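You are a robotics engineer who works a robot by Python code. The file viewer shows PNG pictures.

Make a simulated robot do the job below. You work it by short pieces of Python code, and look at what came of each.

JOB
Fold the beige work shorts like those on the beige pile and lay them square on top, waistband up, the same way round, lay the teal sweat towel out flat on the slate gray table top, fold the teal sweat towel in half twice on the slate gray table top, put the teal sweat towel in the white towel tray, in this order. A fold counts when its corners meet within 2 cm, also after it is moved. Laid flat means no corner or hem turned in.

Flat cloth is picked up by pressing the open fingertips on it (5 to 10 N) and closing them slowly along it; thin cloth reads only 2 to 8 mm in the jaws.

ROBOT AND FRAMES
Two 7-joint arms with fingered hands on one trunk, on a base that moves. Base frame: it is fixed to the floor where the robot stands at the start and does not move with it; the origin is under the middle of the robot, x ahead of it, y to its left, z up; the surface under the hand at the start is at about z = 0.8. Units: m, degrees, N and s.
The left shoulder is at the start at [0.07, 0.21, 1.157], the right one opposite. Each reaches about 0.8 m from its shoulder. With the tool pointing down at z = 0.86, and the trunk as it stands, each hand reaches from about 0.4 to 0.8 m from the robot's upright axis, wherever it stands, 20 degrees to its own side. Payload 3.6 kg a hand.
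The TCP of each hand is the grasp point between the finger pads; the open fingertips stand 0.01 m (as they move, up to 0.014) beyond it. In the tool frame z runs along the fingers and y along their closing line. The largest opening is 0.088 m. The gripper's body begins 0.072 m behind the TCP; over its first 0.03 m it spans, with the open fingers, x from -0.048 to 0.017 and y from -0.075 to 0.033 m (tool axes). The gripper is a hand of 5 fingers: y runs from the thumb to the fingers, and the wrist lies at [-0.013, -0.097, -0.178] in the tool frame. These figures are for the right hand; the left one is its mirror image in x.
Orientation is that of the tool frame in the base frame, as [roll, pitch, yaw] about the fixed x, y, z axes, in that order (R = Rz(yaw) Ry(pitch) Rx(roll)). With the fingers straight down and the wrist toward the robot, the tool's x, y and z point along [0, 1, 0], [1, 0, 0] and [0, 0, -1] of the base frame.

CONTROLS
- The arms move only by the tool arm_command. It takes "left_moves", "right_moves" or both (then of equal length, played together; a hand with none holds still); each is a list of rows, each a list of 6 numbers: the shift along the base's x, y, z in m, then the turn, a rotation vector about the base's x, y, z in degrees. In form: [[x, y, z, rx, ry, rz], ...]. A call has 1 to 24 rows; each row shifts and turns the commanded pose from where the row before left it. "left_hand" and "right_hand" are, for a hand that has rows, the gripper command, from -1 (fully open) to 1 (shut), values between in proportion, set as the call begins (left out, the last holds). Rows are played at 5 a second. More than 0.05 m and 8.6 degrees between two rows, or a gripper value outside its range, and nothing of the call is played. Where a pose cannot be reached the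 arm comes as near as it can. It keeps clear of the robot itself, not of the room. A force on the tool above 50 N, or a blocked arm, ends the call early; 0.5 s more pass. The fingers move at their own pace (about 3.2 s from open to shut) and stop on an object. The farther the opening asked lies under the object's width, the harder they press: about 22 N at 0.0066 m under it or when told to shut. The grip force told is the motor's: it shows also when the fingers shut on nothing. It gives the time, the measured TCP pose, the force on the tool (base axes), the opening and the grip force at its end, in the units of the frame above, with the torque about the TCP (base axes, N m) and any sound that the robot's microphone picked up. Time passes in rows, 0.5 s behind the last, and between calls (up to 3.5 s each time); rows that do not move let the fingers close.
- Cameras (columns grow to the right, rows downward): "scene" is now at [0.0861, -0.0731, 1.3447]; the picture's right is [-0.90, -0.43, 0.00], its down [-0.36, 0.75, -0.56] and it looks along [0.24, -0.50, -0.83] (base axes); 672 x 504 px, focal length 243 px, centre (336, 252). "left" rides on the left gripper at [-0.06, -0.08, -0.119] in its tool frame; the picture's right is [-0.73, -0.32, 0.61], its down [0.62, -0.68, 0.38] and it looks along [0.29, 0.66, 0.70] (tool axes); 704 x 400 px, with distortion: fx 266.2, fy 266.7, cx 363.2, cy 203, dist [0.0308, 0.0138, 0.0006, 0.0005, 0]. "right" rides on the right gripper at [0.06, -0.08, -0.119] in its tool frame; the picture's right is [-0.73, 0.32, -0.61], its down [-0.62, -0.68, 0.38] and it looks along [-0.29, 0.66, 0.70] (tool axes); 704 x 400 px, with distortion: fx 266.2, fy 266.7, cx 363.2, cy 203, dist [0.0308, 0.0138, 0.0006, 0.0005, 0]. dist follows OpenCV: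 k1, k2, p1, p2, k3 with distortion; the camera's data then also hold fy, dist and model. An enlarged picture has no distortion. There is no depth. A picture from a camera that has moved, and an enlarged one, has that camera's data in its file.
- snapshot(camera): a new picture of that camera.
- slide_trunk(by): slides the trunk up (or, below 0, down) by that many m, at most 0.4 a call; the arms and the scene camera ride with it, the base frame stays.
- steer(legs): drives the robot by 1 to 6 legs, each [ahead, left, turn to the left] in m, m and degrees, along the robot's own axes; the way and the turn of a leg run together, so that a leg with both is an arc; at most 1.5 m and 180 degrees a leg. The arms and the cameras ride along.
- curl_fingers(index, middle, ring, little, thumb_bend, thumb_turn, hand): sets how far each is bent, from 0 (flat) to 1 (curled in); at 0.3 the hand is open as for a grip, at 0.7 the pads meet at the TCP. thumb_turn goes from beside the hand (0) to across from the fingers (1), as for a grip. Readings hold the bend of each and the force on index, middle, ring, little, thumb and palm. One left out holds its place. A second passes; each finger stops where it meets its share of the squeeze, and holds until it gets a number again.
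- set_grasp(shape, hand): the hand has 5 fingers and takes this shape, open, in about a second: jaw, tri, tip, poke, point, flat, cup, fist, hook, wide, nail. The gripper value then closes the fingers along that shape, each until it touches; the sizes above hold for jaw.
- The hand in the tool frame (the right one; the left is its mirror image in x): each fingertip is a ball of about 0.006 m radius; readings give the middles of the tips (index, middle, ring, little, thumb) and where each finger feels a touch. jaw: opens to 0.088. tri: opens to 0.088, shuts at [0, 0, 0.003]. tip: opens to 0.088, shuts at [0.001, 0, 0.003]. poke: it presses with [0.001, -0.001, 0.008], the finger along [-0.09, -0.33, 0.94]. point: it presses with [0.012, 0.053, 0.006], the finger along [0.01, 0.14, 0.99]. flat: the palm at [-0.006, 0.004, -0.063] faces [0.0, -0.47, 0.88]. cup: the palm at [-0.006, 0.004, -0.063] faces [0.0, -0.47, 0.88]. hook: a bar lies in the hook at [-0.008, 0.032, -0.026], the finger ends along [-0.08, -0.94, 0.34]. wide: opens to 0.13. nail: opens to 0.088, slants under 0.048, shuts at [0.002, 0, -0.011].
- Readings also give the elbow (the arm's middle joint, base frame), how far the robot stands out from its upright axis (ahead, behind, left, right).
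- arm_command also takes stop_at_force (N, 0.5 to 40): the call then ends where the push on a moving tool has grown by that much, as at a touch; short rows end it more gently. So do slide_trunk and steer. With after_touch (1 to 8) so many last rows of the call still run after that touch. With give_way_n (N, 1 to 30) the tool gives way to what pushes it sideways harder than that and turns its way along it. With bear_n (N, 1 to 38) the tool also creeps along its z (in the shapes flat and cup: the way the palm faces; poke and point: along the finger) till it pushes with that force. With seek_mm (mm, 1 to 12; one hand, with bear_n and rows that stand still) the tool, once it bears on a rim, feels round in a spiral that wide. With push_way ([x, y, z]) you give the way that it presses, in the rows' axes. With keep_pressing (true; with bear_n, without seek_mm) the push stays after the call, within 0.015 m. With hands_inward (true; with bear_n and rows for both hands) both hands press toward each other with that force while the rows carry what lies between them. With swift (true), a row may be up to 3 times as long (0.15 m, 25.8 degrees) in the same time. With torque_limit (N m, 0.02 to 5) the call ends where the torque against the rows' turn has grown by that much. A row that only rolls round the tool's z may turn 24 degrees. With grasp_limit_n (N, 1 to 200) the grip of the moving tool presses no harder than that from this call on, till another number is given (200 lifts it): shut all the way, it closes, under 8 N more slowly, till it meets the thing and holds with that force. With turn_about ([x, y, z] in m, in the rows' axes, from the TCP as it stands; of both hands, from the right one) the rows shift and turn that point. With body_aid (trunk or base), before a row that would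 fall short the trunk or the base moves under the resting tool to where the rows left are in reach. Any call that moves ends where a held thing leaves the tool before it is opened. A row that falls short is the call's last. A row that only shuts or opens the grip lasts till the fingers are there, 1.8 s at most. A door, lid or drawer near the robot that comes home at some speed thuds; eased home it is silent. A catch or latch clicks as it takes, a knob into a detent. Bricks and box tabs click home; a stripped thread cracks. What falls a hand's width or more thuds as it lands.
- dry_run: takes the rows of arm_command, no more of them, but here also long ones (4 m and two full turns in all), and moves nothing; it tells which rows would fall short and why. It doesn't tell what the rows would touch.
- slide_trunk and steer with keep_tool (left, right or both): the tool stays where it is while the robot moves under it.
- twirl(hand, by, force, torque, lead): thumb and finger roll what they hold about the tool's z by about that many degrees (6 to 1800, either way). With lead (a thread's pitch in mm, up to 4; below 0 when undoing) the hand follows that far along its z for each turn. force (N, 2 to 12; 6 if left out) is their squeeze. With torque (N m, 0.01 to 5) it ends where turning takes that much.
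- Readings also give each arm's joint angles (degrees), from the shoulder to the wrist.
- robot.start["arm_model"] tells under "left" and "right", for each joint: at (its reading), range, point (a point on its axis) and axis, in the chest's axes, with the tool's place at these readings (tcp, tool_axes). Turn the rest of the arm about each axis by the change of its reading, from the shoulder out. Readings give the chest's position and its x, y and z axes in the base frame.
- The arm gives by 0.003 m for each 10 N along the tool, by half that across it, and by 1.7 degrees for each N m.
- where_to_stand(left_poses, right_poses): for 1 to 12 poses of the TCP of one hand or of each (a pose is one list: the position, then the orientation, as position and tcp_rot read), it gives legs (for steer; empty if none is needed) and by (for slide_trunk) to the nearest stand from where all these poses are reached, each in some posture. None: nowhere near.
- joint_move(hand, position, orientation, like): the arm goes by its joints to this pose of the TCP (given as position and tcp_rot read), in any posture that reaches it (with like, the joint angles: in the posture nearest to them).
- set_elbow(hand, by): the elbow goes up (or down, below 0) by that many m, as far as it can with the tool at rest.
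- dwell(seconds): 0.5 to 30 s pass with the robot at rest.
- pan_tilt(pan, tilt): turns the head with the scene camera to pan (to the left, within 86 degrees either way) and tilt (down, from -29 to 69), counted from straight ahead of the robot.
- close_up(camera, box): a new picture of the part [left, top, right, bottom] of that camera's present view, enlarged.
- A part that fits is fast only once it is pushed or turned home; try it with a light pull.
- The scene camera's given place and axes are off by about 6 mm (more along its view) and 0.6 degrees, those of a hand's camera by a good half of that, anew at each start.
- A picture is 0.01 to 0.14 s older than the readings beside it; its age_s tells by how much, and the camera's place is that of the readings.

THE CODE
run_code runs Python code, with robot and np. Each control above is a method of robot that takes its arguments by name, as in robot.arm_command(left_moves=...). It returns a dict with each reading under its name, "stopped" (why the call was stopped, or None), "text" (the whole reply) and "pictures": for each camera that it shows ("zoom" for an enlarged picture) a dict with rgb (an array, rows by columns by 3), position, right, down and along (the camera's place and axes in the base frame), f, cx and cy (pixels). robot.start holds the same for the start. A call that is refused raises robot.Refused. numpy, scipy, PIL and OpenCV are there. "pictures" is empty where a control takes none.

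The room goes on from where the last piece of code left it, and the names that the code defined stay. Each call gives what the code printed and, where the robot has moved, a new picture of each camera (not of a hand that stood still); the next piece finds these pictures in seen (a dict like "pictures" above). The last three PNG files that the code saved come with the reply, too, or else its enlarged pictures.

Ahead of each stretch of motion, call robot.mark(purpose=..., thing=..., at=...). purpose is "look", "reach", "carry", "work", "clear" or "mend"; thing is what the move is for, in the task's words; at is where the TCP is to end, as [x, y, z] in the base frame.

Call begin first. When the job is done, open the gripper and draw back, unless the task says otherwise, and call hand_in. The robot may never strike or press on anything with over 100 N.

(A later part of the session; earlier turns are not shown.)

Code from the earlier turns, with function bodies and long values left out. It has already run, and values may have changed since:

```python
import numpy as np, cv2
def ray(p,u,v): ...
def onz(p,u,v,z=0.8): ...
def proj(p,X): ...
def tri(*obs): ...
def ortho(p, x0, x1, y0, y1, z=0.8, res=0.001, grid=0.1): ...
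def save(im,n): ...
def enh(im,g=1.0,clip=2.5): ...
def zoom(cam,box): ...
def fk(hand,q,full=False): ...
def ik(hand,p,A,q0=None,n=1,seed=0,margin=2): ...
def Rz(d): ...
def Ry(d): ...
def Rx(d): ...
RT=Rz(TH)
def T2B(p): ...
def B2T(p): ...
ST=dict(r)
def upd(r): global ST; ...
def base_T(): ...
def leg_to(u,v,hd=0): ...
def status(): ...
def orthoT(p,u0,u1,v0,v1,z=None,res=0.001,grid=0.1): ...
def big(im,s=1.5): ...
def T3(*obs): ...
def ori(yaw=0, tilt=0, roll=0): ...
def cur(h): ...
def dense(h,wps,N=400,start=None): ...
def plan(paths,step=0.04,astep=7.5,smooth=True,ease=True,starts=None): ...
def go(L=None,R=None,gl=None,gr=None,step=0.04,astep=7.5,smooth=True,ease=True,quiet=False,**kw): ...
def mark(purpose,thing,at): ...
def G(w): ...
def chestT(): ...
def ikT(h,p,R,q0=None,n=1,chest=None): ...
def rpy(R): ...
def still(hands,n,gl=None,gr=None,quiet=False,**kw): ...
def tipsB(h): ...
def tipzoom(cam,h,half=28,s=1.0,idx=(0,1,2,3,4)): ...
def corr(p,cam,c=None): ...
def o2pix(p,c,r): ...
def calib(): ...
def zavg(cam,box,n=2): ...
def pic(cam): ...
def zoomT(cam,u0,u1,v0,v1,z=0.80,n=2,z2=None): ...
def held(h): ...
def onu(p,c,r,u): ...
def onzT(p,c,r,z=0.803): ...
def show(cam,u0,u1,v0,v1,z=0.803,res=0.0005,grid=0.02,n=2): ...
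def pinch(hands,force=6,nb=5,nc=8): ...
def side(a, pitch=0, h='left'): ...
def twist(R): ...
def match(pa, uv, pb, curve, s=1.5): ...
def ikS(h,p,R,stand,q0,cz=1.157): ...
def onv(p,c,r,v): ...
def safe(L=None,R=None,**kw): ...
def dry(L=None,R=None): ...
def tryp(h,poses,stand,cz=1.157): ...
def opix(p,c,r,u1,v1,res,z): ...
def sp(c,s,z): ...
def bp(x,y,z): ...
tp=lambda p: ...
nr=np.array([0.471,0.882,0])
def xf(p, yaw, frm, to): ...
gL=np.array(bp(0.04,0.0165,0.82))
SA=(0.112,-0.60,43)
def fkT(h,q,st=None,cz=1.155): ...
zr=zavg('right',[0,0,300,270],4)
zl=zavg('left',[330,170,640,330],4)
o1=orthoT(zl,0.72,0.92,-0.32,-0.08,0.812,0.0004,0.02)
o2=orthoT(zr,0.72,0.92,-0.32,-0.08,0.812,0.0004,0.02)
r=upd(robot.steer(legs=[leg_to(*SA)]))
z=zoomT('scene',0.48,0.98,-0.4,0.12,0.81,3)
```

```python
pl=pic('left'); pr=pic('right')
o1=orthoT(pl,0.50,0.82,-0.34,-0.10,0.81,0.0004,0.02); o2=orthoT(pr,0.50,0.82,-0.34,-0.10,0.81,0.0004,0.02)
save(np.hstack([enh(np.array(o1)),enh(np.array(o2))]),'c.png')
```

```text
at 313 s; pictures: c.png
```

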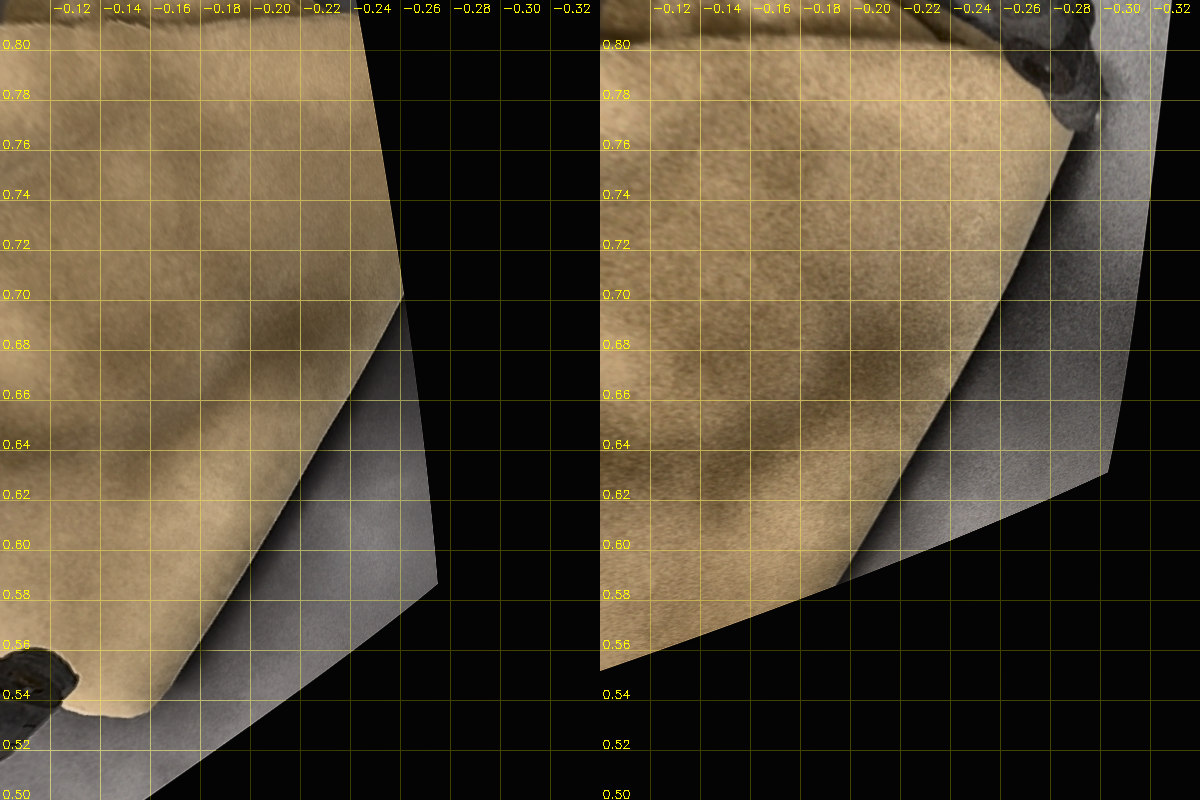

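```python
dv=lambda y:np.array([np.cos(np.radians(y)),np.sin(np.radians(y)),0])
gL=np.array([0.570,-0.183,0.821])+0.017*dv(56); gR=np.array([0.733,-0.275,0.821])+0.017*dv(65)
mark('reach','beige work shorts',list(gL))
safe([(list(gL+[0,0,0.04]-0.002*nr),ori(56,12)),list(gL)],[(list(gR+[0,0,0.04]-0.002*nr),ori(65,12)),list(gR)],gr=G(0.045),step=0.015)
still('lr',5,bear_n=7)
print(held('left'),held('right'))
for h in('left','right'): print(np.round(tipsB(h)@RT,4))
```

```text
every row is in reach
["left joints allow a turn about the tool's z of: [60.0, -50.0]", "right joints allow a turn about the tool's z of: [110.0, 0.0]"]
t 315.8 base T [ 0.11  -0.599 43.044] chest z 1.156 stopped None
  left T [ 0.5796 -0.1705  0.8215] rot [168.1, -0.1, 129.1] F [0.0, 0.0, 0.7] w 0.0455 g 0.1 ff [0.0, 0.1, 0.0, 0.0, 0.1, 0.0] q [84.5, 3.4, -117.6, 71.0, 38.9, -65.3, 106.8]
  right T [ 0.7407 -0.2615  0.8218] rot [167.8, -0.2, 138.0] F [0.0, 1.0, 0.4] w 0.0448 g 0.0 ff [0.0, 0.1, 0.0, 0.0, 0.0, 0.0] q [63.1, 36.0, -76.7, 67.5, 57.6, -30.8, 17.6]
["left joints allow a turn about the tool's z of: [60.0, -50.0]", "right joints allow a turn about the tool's z of: [100.0, 0.0]"]
t 317.0 base T [ 0.11  -0.599 42.944] chest z 1.1562 stopped None
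  left T [ 0.5798 -0.1702  0.8164] rot [168.1, 0.0, 129.0] F [-0.3, 0.1, 3.8] w 0.0455 g 0.1 ff [0.0, 0.0, 0.1, 0.1, 2.8, 0.1] q [83.6, 3.0, -117.7, 69.6, 38.4, -64.5, 106.7]
  right T [ 0.7405 -0.2595  0.816 ] rot [167.9, -0.3, 138.1] F [-0.7, -0.5, 7.1] w 0.0451 g 0.1 ff [0.0, 0.1, 0.1, 0.1, 5.8, 0.1] q [62.8, 34.7, -76.8, 65.3, 58.6, -30.0, 16.3]
gap 0.0570/0.0566 grip 0.1 gap 0.0566/0.0566 grip 0.1
[[ 0.5997 -0.1494  0.818 ]
 [ 0.5876 -0.1419  0.8192]
 [ 0.5771 -0.1349  0.822 ]
 [ 0.5661 -0.1266  0.8325]
 [ 0.5641 -0.193   0.8076]]
[[ 0.7484 -0.2321  0.8187]
 [ 0.7612 -0.2381  0.8183]
 [ 0.7733 -0.2443  0.8218]
 [ 0.7853 -0.2496  0.8328]
 [ 0.7289 -0.2846  0.8085]]
at 317 s; pictures: scene, right, left
```

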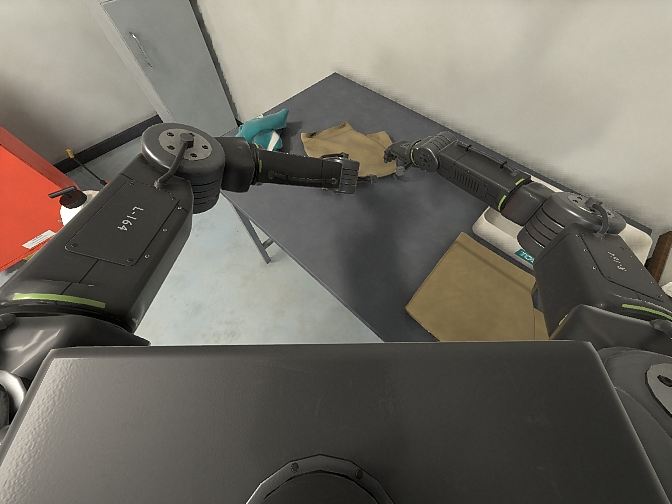

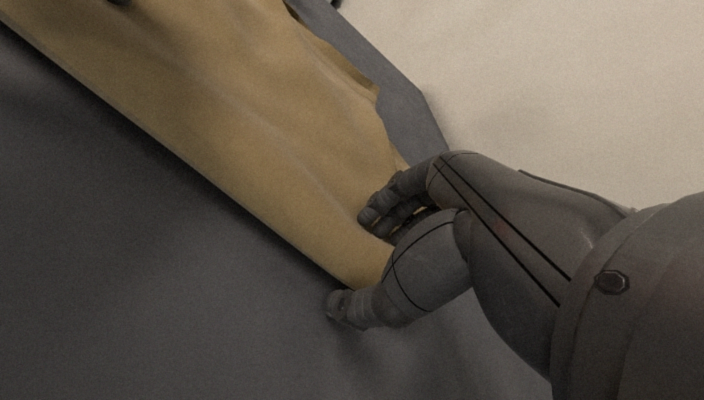

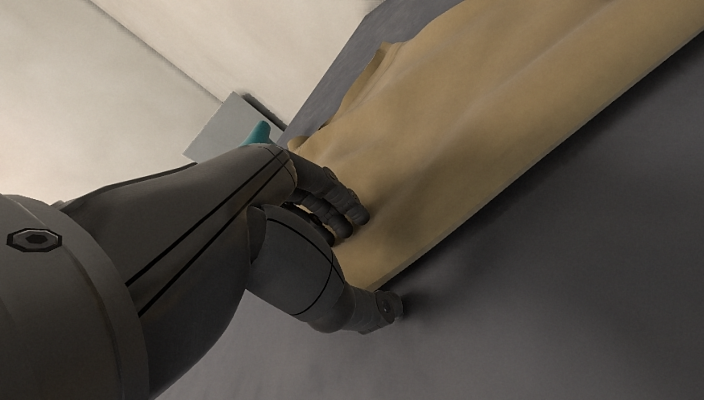

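```python
mark('work','beige work shorts',list(cur('left')[0]))
r=still('lr',10,gl=1,gr=1,bear_n=6.5)
print(held('left'),held('right'))
zr=zavg('right',[220,130,480,380],2); zl=zavg('left',[240,130,500,380],2)
save(np.vstack([enh(zl['rgb']),enh(zr['rgb'])]),'a.png')
```

```text
["left joints allow a turn about the tool's z of: [60.0, -50.0]", "right joints allow a turn about the tool's z of: [110.0, 0.0]"]
t 321.1 base T [ 0.11  -0.599 43.044] chest z 1.156 stopped None
  left T [ 0.5814 -0.1691  0.8174] rot [167.8, 0.0, 128.9] F [2.1, 0.0, 7.2] w 0.0052 g 22.1 ff [0.0, 0.0, 0.1, 0.1, 0.0, 0.0] q [83.5, 2.9, -117.5, 69.2, 38.2, -64.4, 106.4]
  right T [ 0.7393 -0.2582  0.8184] rot [167.4, -0.3, 138.3] F [-0.1, 3.3, 7.3] w 0.0 g 22.5 ff [0.1, 0.1, 0.1, 0.0, 0.1, 0.1] q [62.7, 35.0, -76.6, 65.9, 58.1, -29.8, 16.6]
gap 0.0172/0.0152 grip 22.1 gap 0.0199/0.0177 grip 22.5
at 322 s; pictures: scene, right, left, a.png
```

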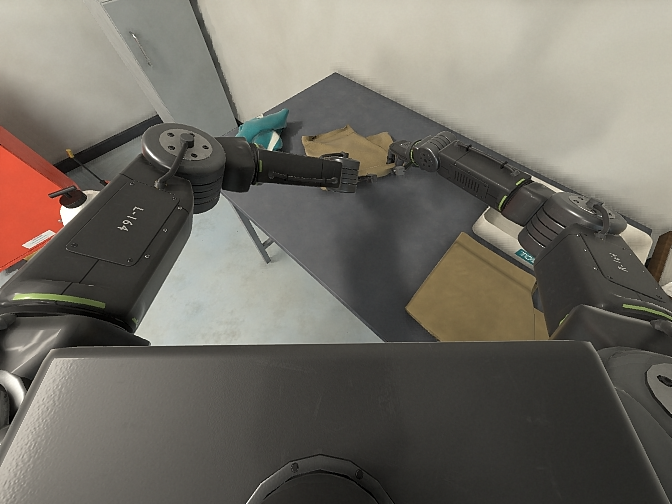

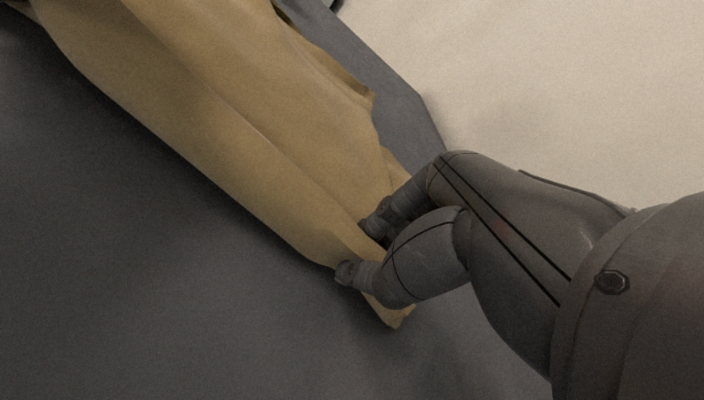

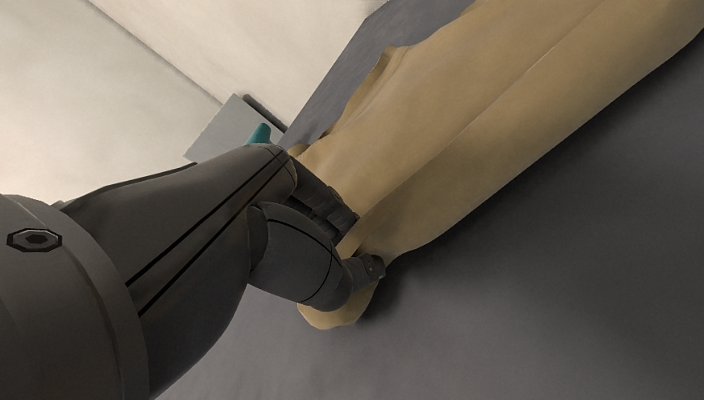

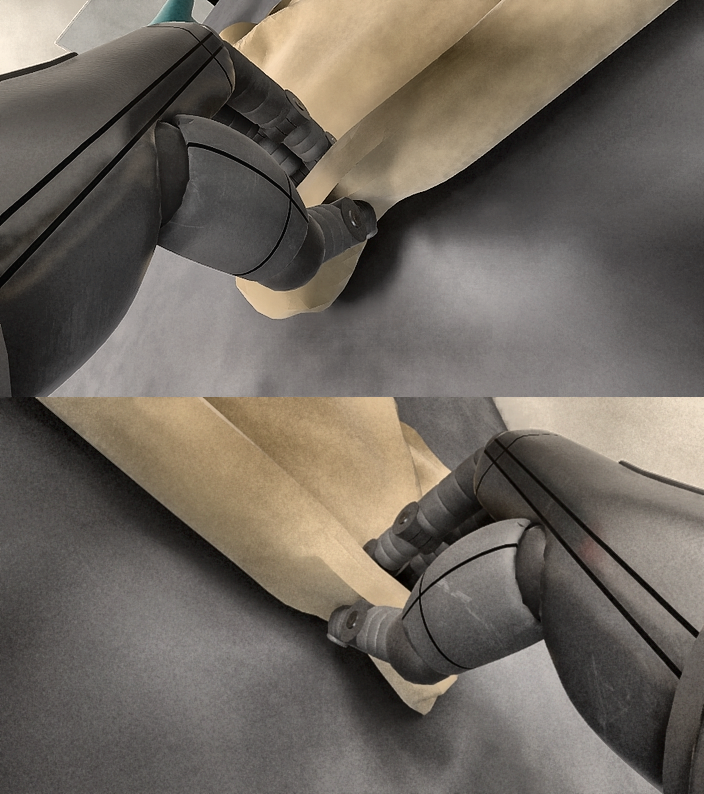

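```python
zr=zavg('right',[320,200,450,340],4); zl=zavg('left',[280,200,420,340],4)
save(big(enh(zr['rgb']),2),'a.png'); save(big(enh(zl['rgb']),2),'b.png')
z=zoomT('scene',0.70,0.88,-0.31,-0.14,0.80,4,0.85); save(big(enh(z['rgb']),2),'c.png')
for h in('left','right'): print(np.round(tipsB(h)@RT,4), ST[h+'_bend'])
```

```text
[[ 0.5885 -0.1623  0.8153]
 [ 0.5774 -0.1572  0.8154]
 [ 0.5649 -0.1515  0.818 ]
 [ 0.5525 -0.1484  0.8281]
 [ 0.5778 -0.176   0.8143]] [0.66, 0.69, 0.7, 0.71, 0.66, 1.0]
[[ 0.7382 -0.2484  0.815 ]
 [ 0.7515 -0.2575  0.8165]
 [ 0.7616 -0.2655  0.8169]
 [ 0.7719 -0.2753  0.8282]
 [ 0.732  -0.2677  0.8134]] [0.65, 0.7, 0.71, 0.72, 0.64, 1.0]
at 322 s; pictures: a.png, b.png, c.png
```

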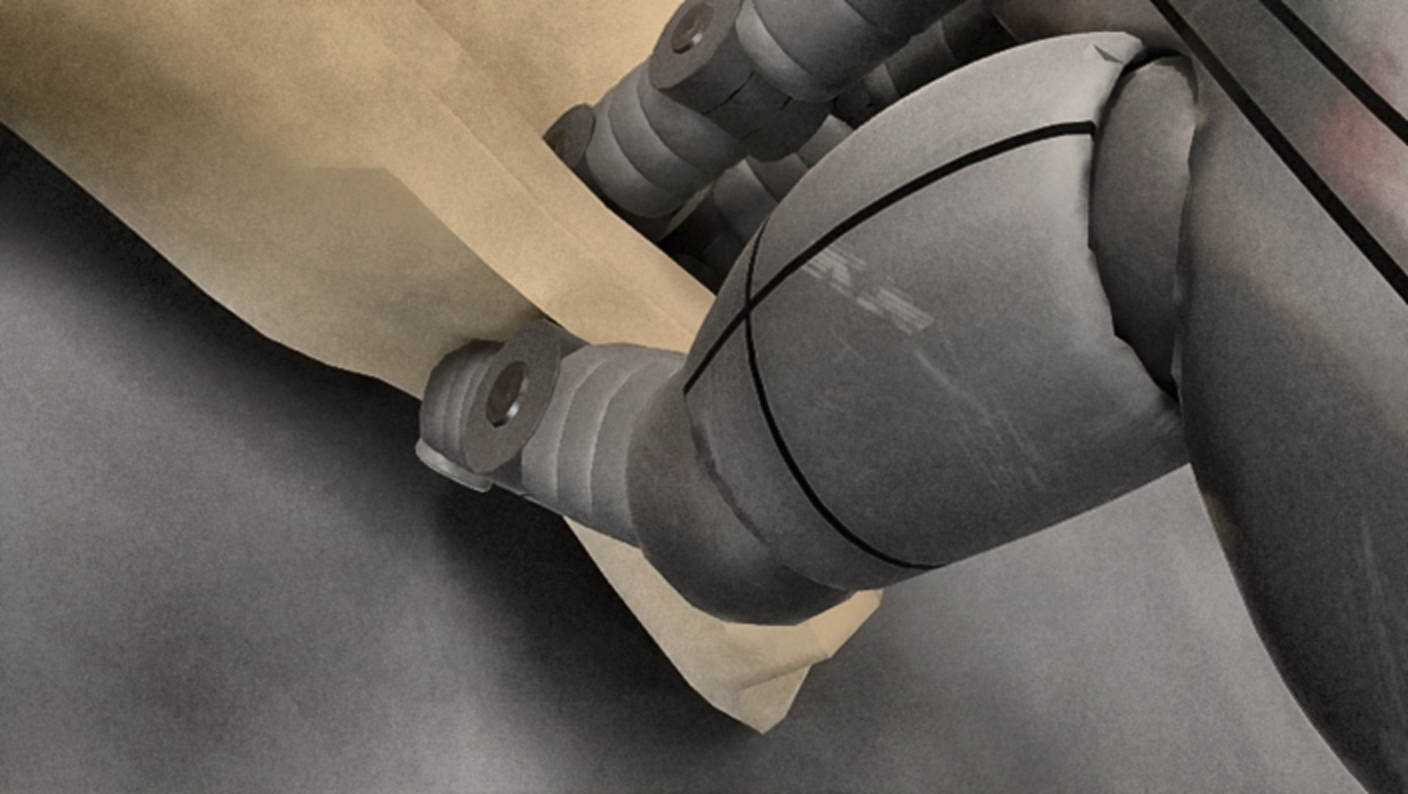

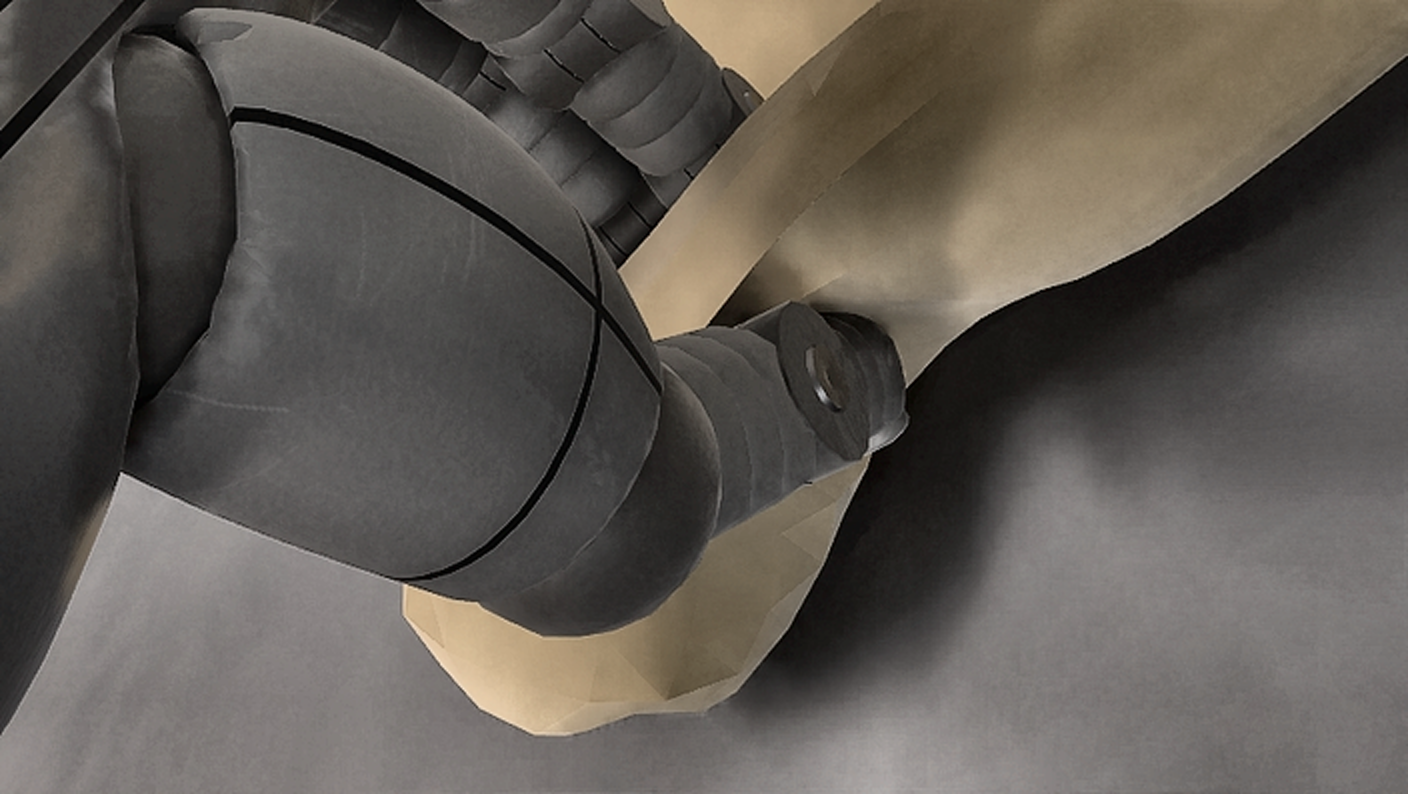

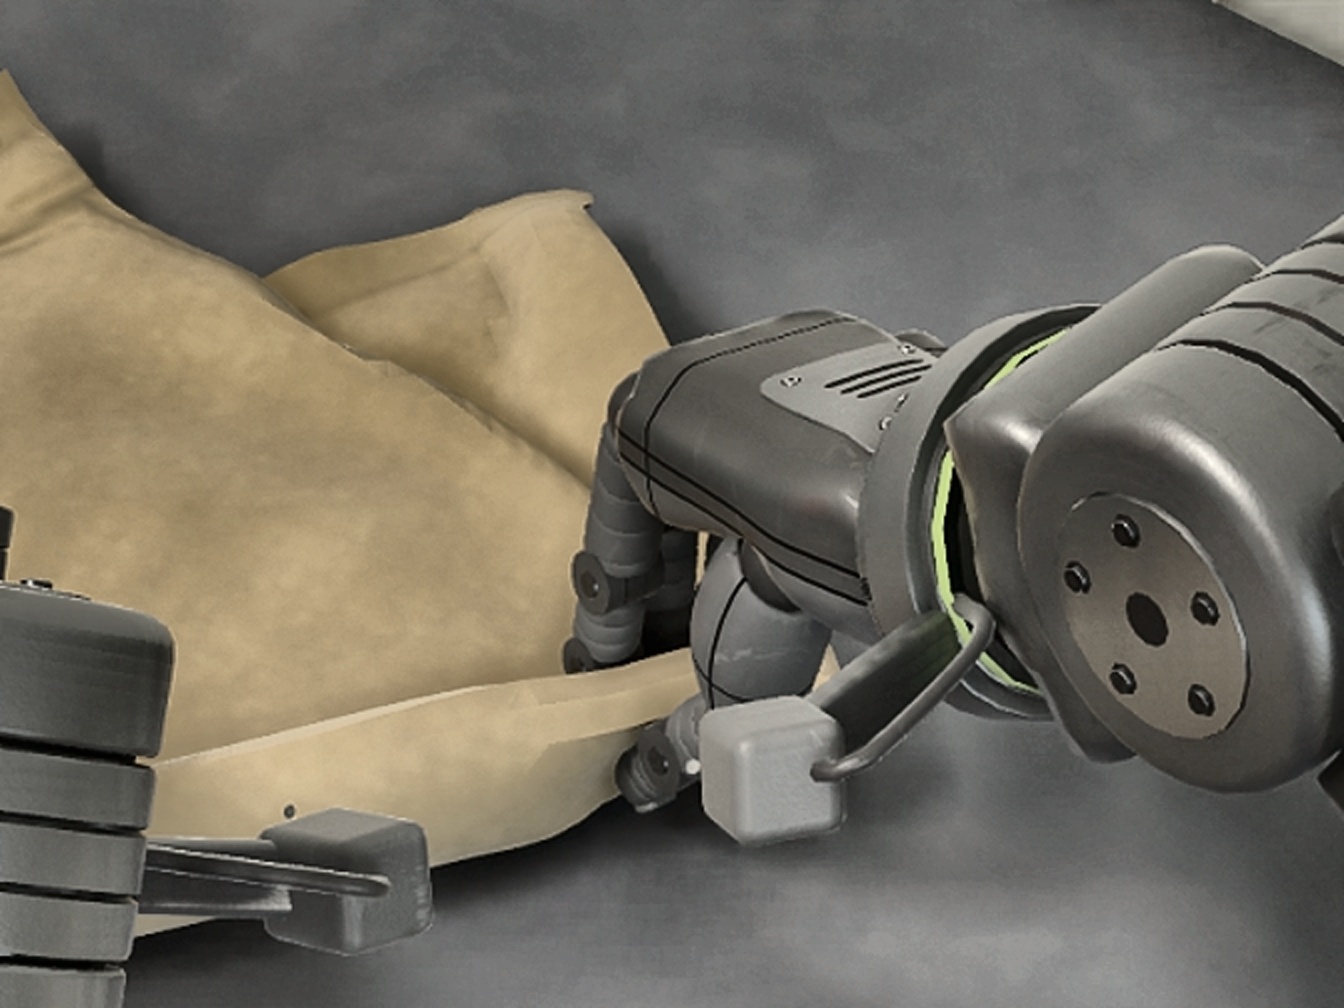

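```python
pl0=cur('left')[0]; pr0=cur('right')[0]
mark('carry','beige work shorts',list(pl0+[0,0,0.10]))
safe([list(pl0+[0,0,0.02]),list(pl0+0.015*nr+[0,0,0.10])],[list(pr0+[0,0,0.02]),list(pr0+0.015*nr+[0,0,0.10])],step=0.015)
print(held('left'),held('right'))
z=zoomT('scene',0.50,0.88,-0.31,0.05,0.80,3,0.93); save(big(enh(z['rgb']),2),'c.png')
```

```text
every row is in reach
["left joints allow a turn about the tool's z of: [60.0, -50.0]", "right joints allow a turn about the tool's z of: [110.0, -50.0]"]
t 323.7 base T [ 0.11  -0.599 43.044] chest z 1.1551 stopped None
  left T [ 0.5881 -0.156   0.9138] rot [168.0, -0.1, 129.2] F [2.0, -2.1, -1.3] w 0.0041 g 22.0 ff [0.0, 0.1, 0.0, 0.0, 0.1, 0.0] q [93.5, 7.0, -111.7, 75.8, 46.3, -69.5, 98.7]
  right T [ 0.7475 -0.2458  0.9135] rot [167.9, -0.3, 138.2] F [-2.0, 2.4, -0.8] w 0.0 g 21.7 ff [0.1, 0.0, 0.0, 0.0, 0.0, 0.0] q [71.0, 36.6, -73.1, 71.1, 62.2, -41.8, 15.9]
gap 0.0176/0.0147 grip 22.0 gap 0.0188/0.0155 grip 21.7
at 324 s; pictures: scene, right, left, c.png
```

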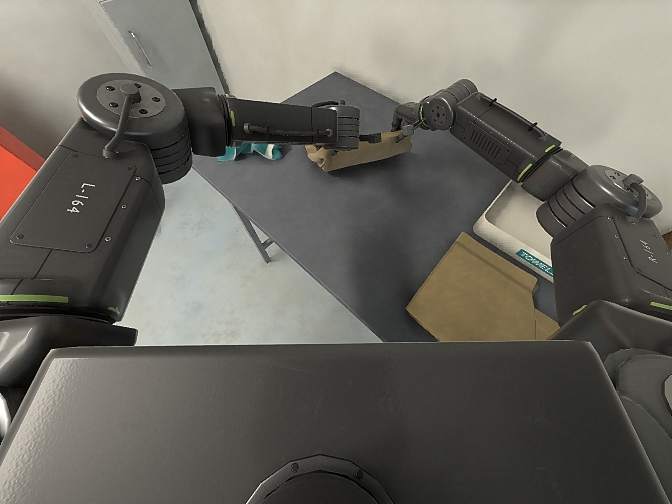

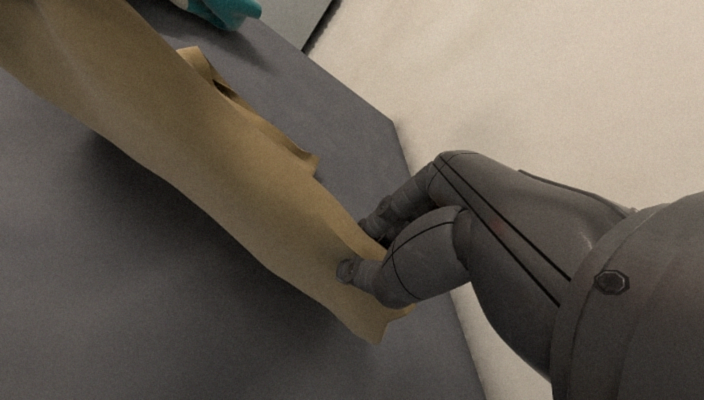

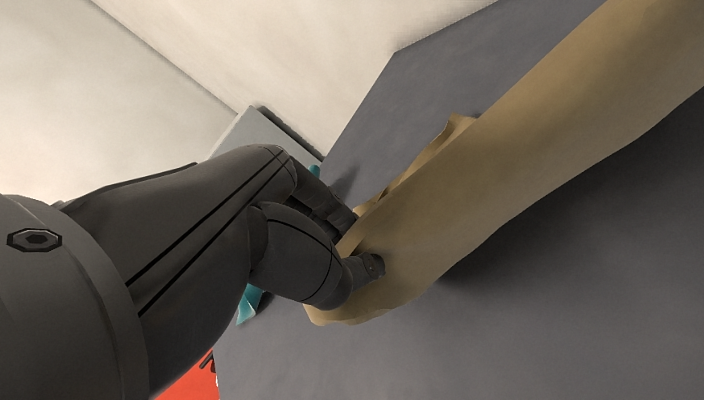

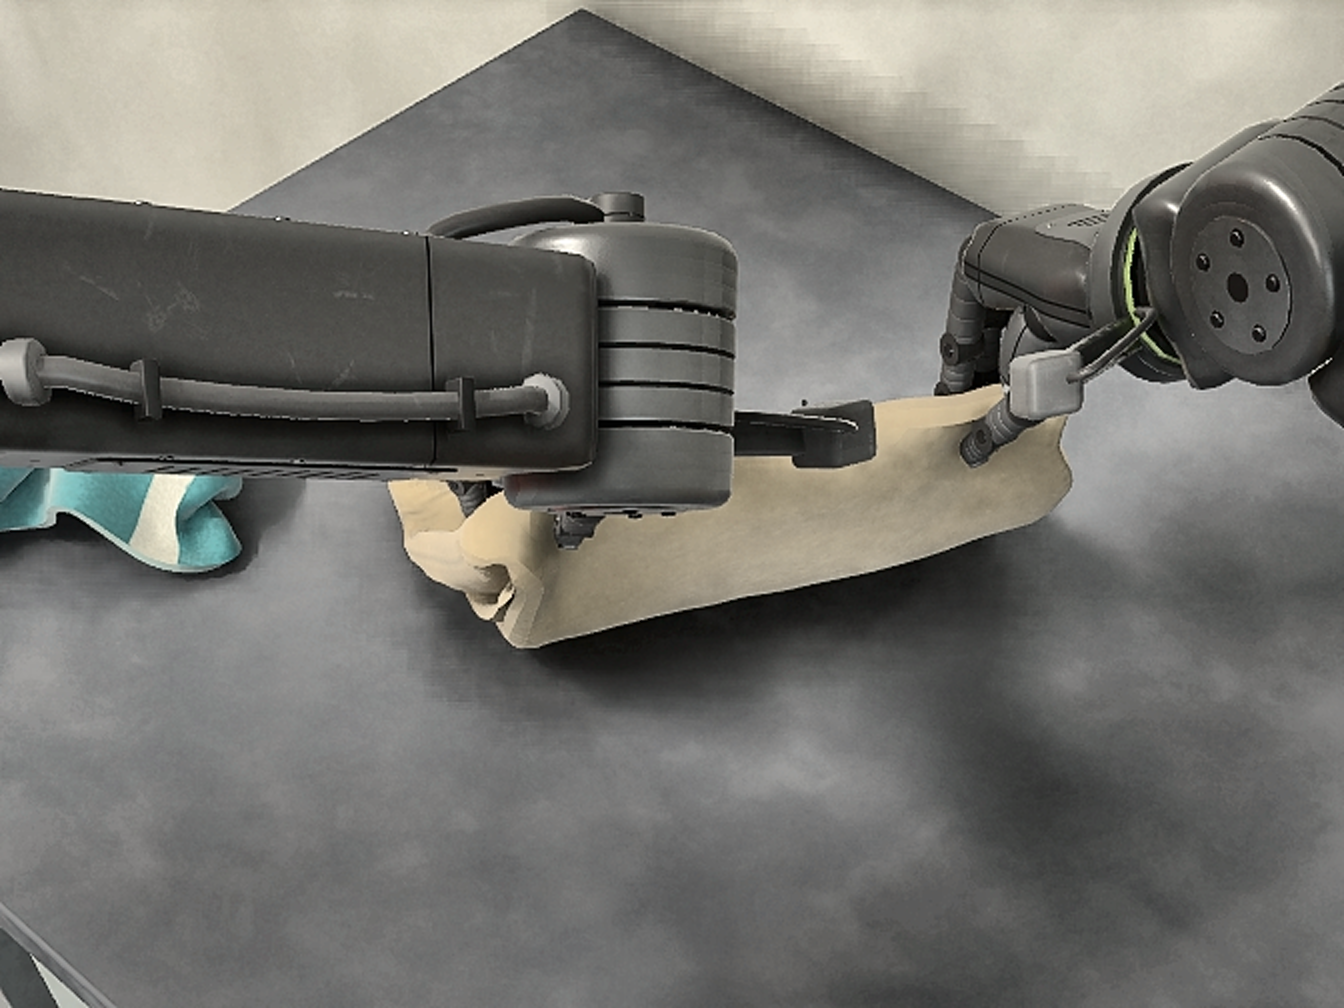

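```python
z=zavg('scene',[300,135,350,178],6); save(big(enh(z['rgb']),2),'a.png')
z=zavg('scene',[380,120,425,160],6); save(big(enh(z['rgb']),2),'b.png')
zr=zavg('right',[300,200,450,360],4); zl=zavg('left',[280,200,420,340],4)
save(np.vstack([enh(zl['rgb']),enh(zr['rgb'])]),'c.png')
```

```text
at 324 s; pictures: a.png, b.png, c.png
```

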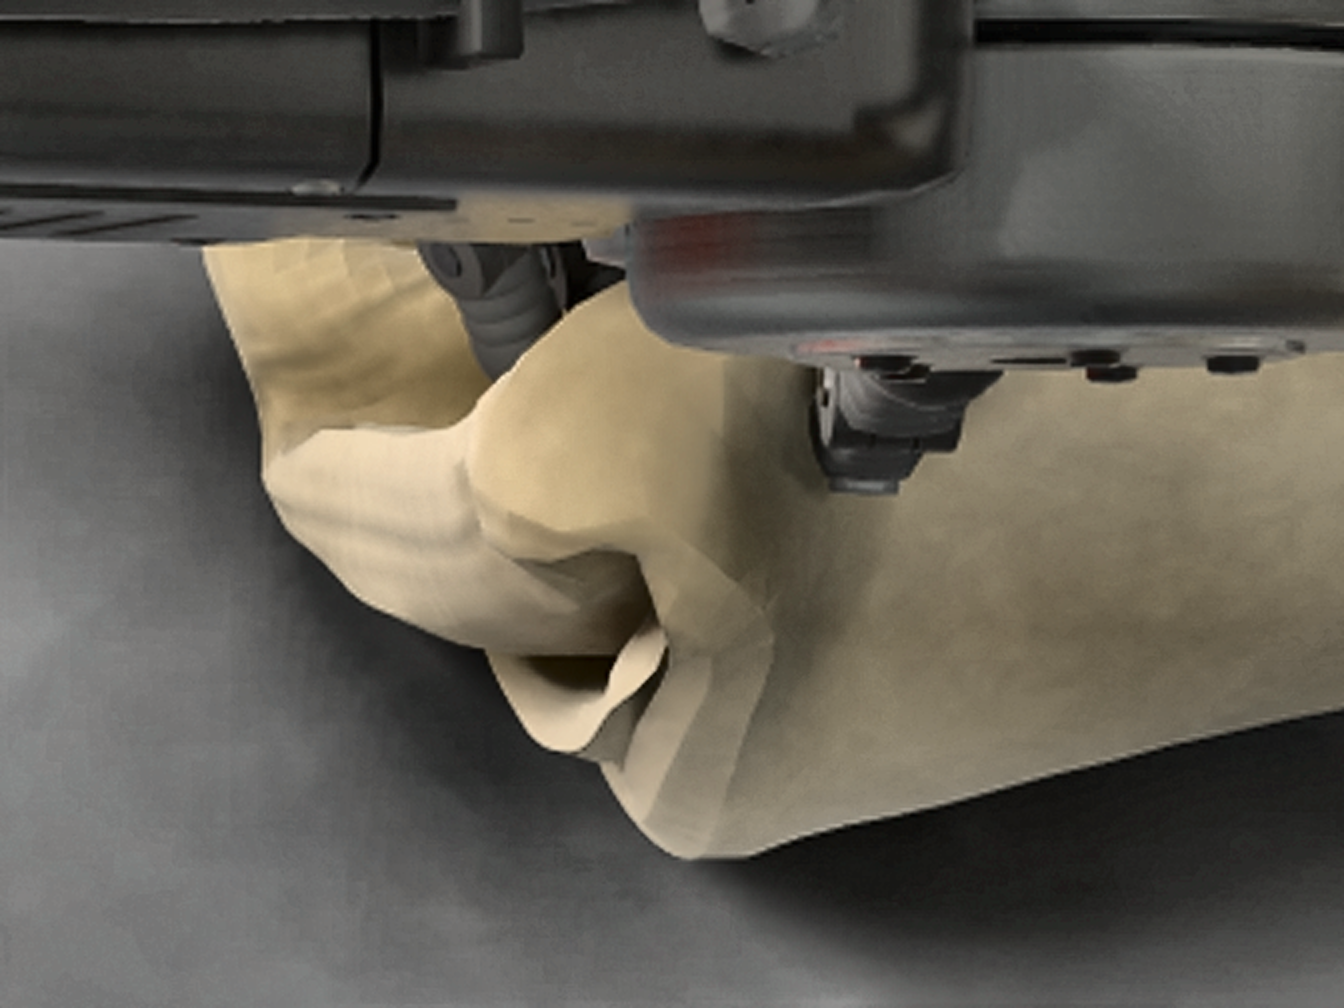

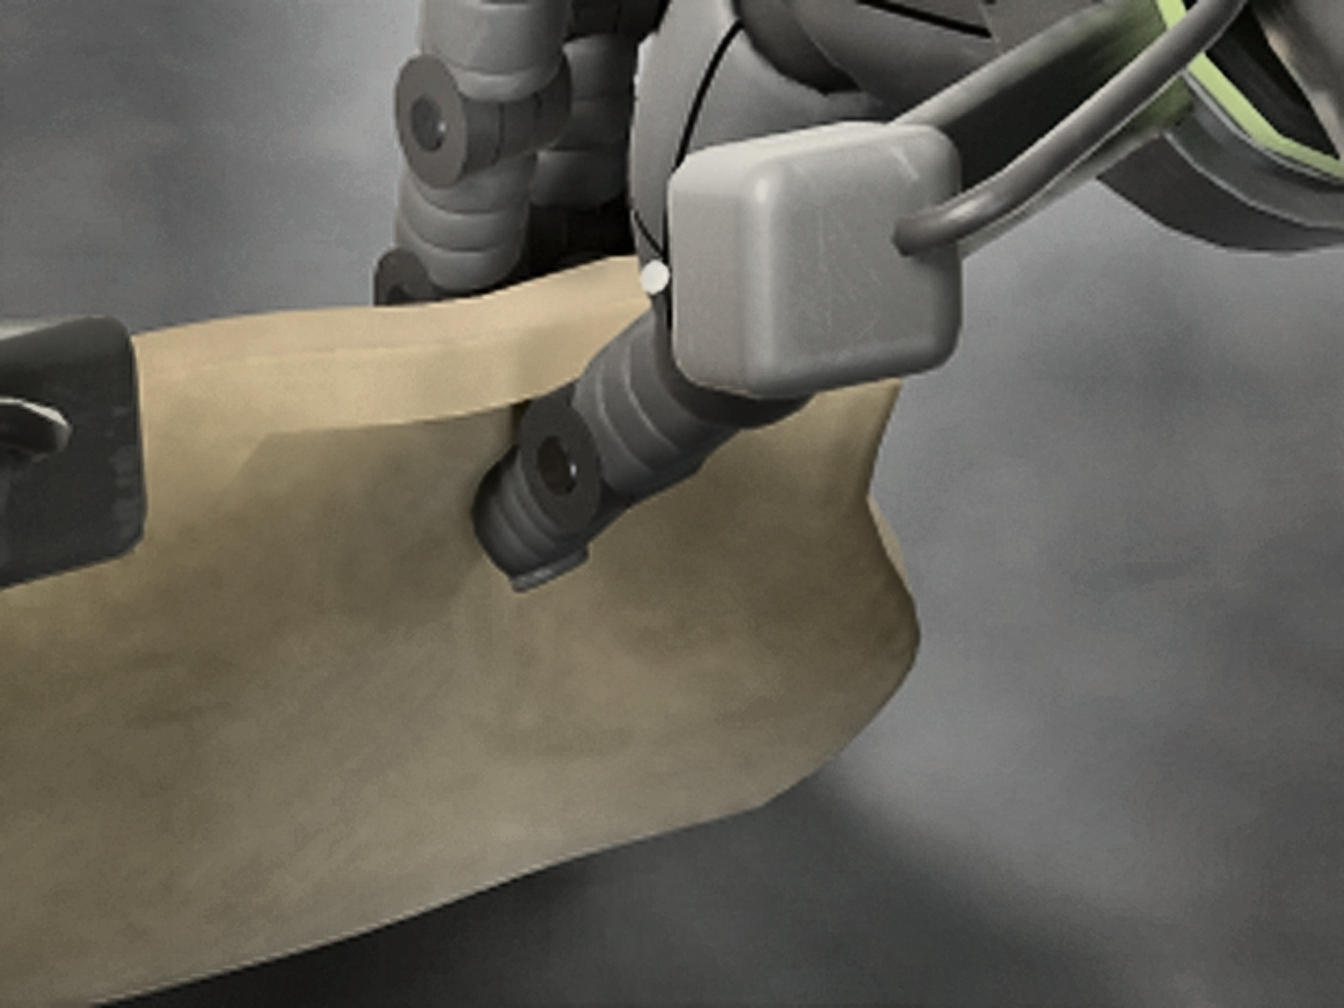

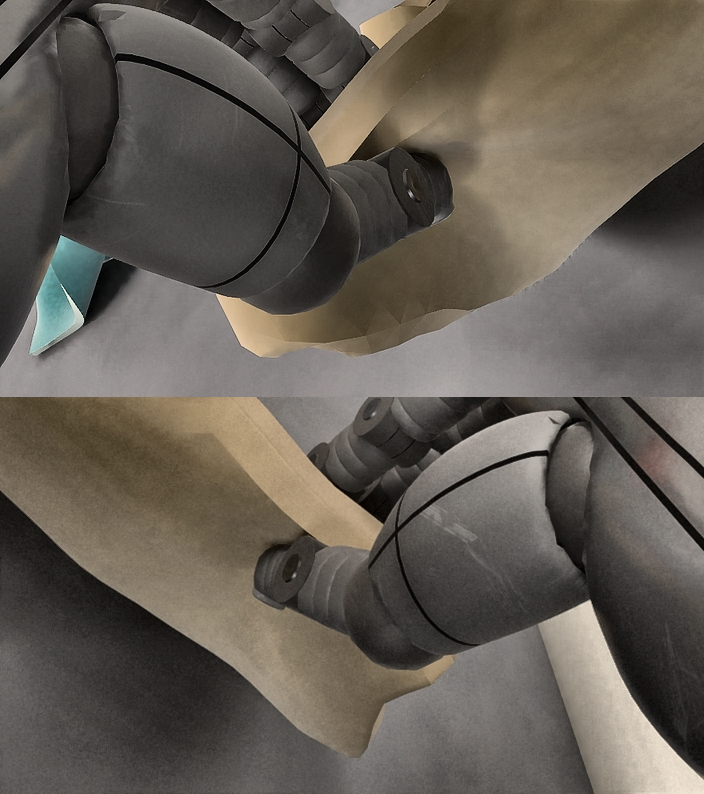

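```python
pl0=cur('left')[0]; pr0=cur('right')[0]; e_=(pr0-pl0)/np.linalg.norm(pr0-pl0); print(np.linalg.norm(pr0-pl0))
Lw=[(list(pl0+0.0015*e_+0.01*nr+[0,0,0.08]),ori(56,16)),(list(pl0+0.002*e_+0.01*nr+[0,0,0.195]),ori(56,20))]
Rw=[(list(pr0-0.0015*e_+0.01*nr+[0,0,0.08]),ori(65,16)),(list(pr0-0.002*e_+0.01*nr+[0,0,0.195]),ori(65,20))]
mark('carry','beige work shorts',Lw[-1][0])
safe(Lw,Rw,step=0.02)
print(held('left'),held('right'))
z=zoomT('scene',0.52,0.82,-0.31,-0.10,0.80,3,1.13); save(big(enh(z['rgb']),2),'c.png')
```

```text
0.18296431346030292
every row is in reach
["left joints allow a turn about the tool's z of: [120.0, -40.0]", "right joints allow a turn about the tool's z of: [100.0, -50.0]"]
t 326.5 base T [ 0.11  -0.599 43.044] chest z 1.1556 stopped None
  left T [ 0.5942 -0.1479  1.109 ] rot [160.0, -0.1, 129.2] F [-0.2, -0.3, -1.8] w 0.0022 g 21.8 ff [0.0, 0.1, 0.1, 0.0, 0.0, 0.0] q [116.4, 7.5, -111.4, 78.3, 61.0, -72.8, 91.4]
  right T [ 0.7511 -0.2369  1.1088] rot [160.1, 0.1, 138.4] F [0.0, 1.6, -0.8] w 0.0 g 22.0 ff [0.0, 0.0, 0.0, 0.0, 0.0, 0.1] q [86.9, 37.7, -67.3, 74.6, 68.0, -53.8, 15.2]
gap 0.0170/0.0139 grip 21.8 gap 0.0188/0.0155 grip 22.0
at 329 s; pictures: scene, right, left, c.png
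```

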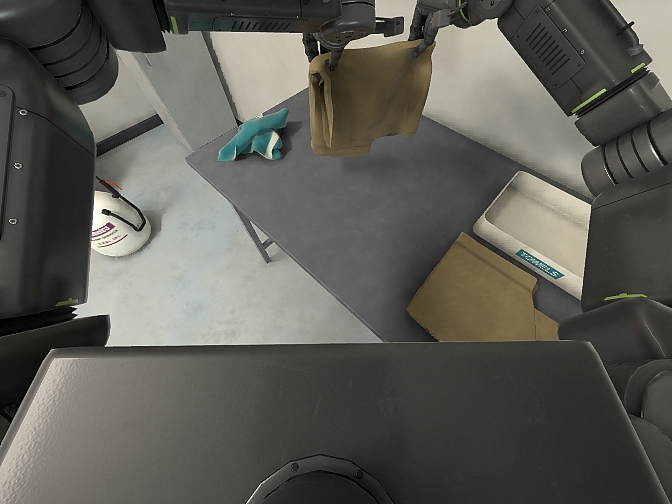

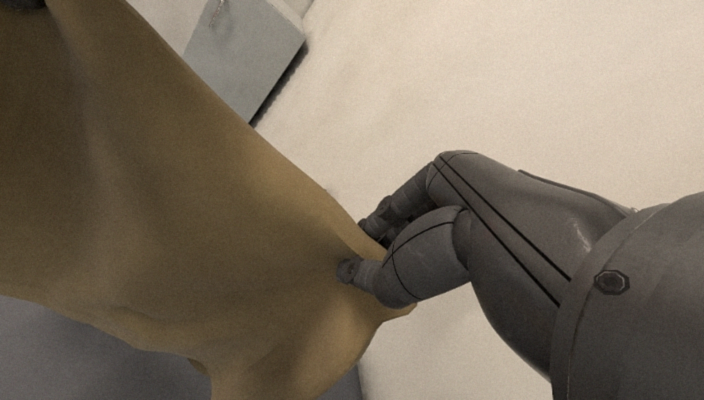

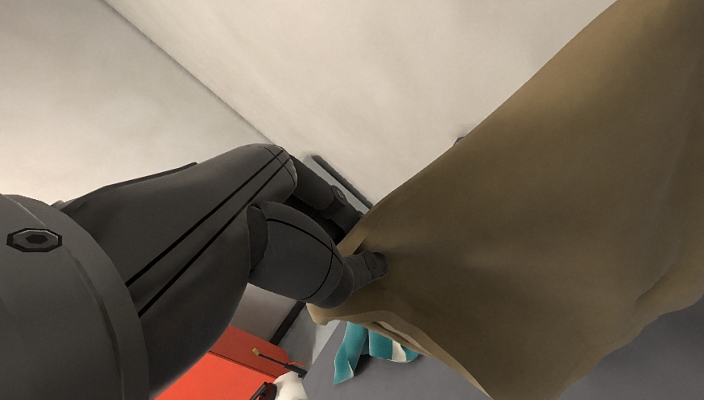

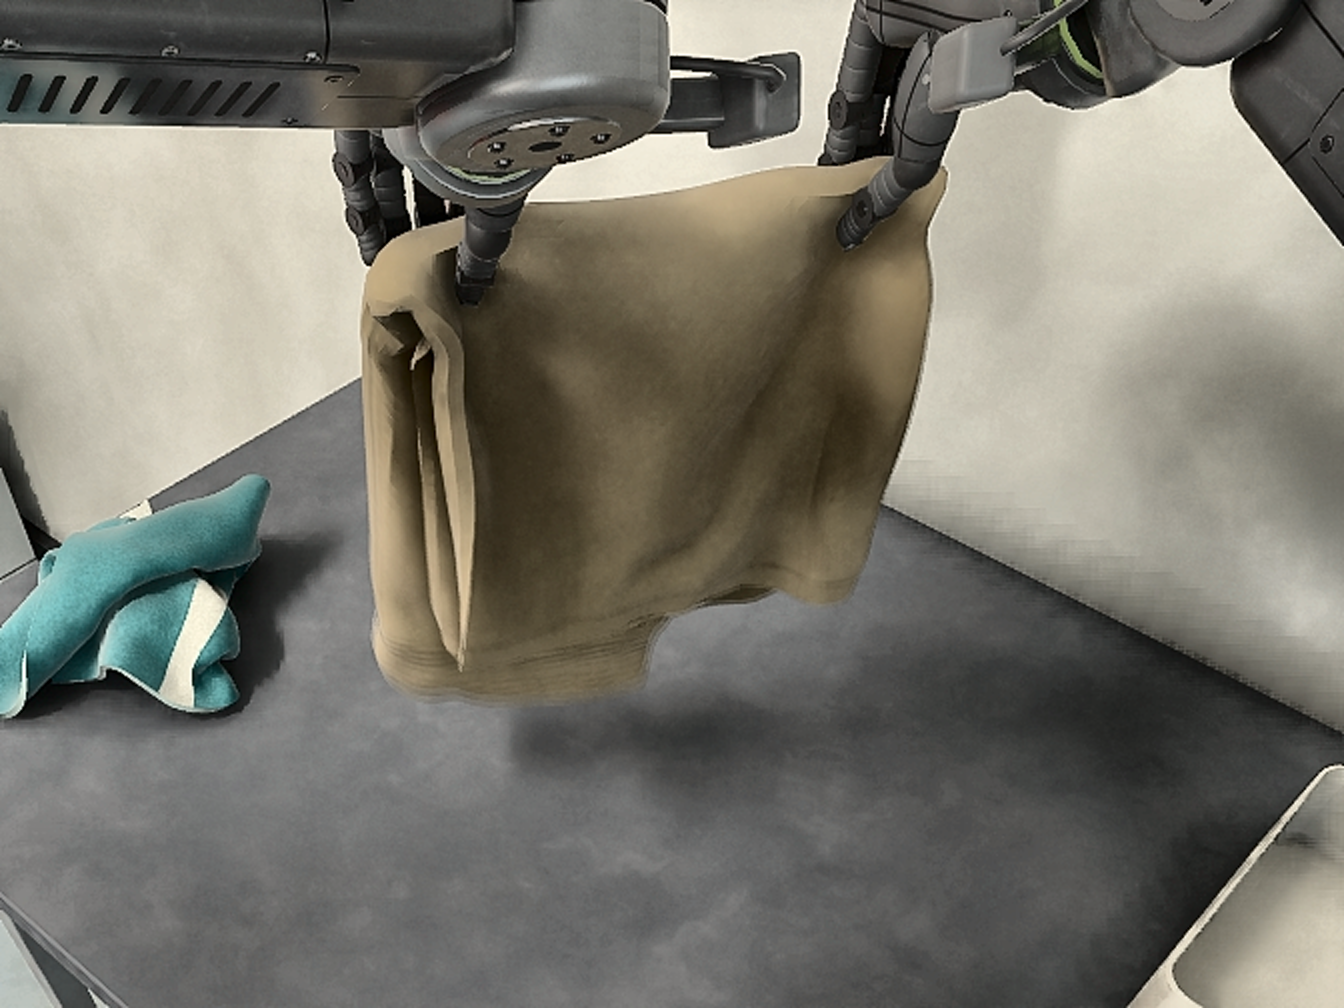

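```python
def seq(h,poses,st,cz=1.156):
    q=np.array(ST[h+'_joint angles'],float); o=[]
    for p,R in poses:
        e,q,el=ikS(h,np.array(p),R,st,q,cz); o.append('%.1f/%d/%d/%d'%(e,q[1],q[3],q[5]))
    return ' '.join(o)
for st in [(-0.03,-0.66,0),(-0.06,-0.66,0),(-0.05,-0.72,4),(-0.08,-0.68,0)]:
    ps=lambda v,y:[([0.66,v,1.11],ori(y,20)),([0.65,v,1.06],ori(y,20)),([0.55,v,0.96],ori(y,16)),([0.43,v,0.845],ori(y,12))]
    print(st,'L',seq('left',ps(-0.578,-4.4),st),'| R',seq('right',ps(-0.758,4.6),st))
z=zoomT('scene',0.52,0.82,-0.31,-0.10,0.80,1,1.13); save(big(enh(z['rgb']),2),'c.png')
```

```text
(-0.03, -0.66, 0) L 0.0/26/81/-55 0.0/27/86/-54 0.0/35/110/-64 0.0/36/126/-77 | R 0.0/29/82/-62 0.0/32/87/-61 0.0/40/111/-68 0.0/44/127/-77
(-0.06, -0.66, 0) L 0.0/21/71/-50 0.0/23/76/-49 0.0/32/102/-59 0.0/35/120/-71 | R 0.0/25/72/-57 0.0/28/78/-56 0.0/38/104/-64 0.0/43/121/-73
(-0.05, -0.72, 4) L 0.0/24/72/-47 0.0/27/78/-46 0.0/37/104/-55 0.0/43/122/-66 | R 0.0/24/76/-64 0.0/27/82/-63 0.0/34/106/-71 0.0/33/121/-78
(-0.08, -0.68, 0) L 0.0/21/64/-47 0.0/23/71/-45 0.0/34/98/-55 0.0/39/117/-67 | R 0.0/19/63/-58 0.0/22/69/-56 0.0/33/97/-65 0.0/38/116/-73
at 329 s; pictures: c.png
```

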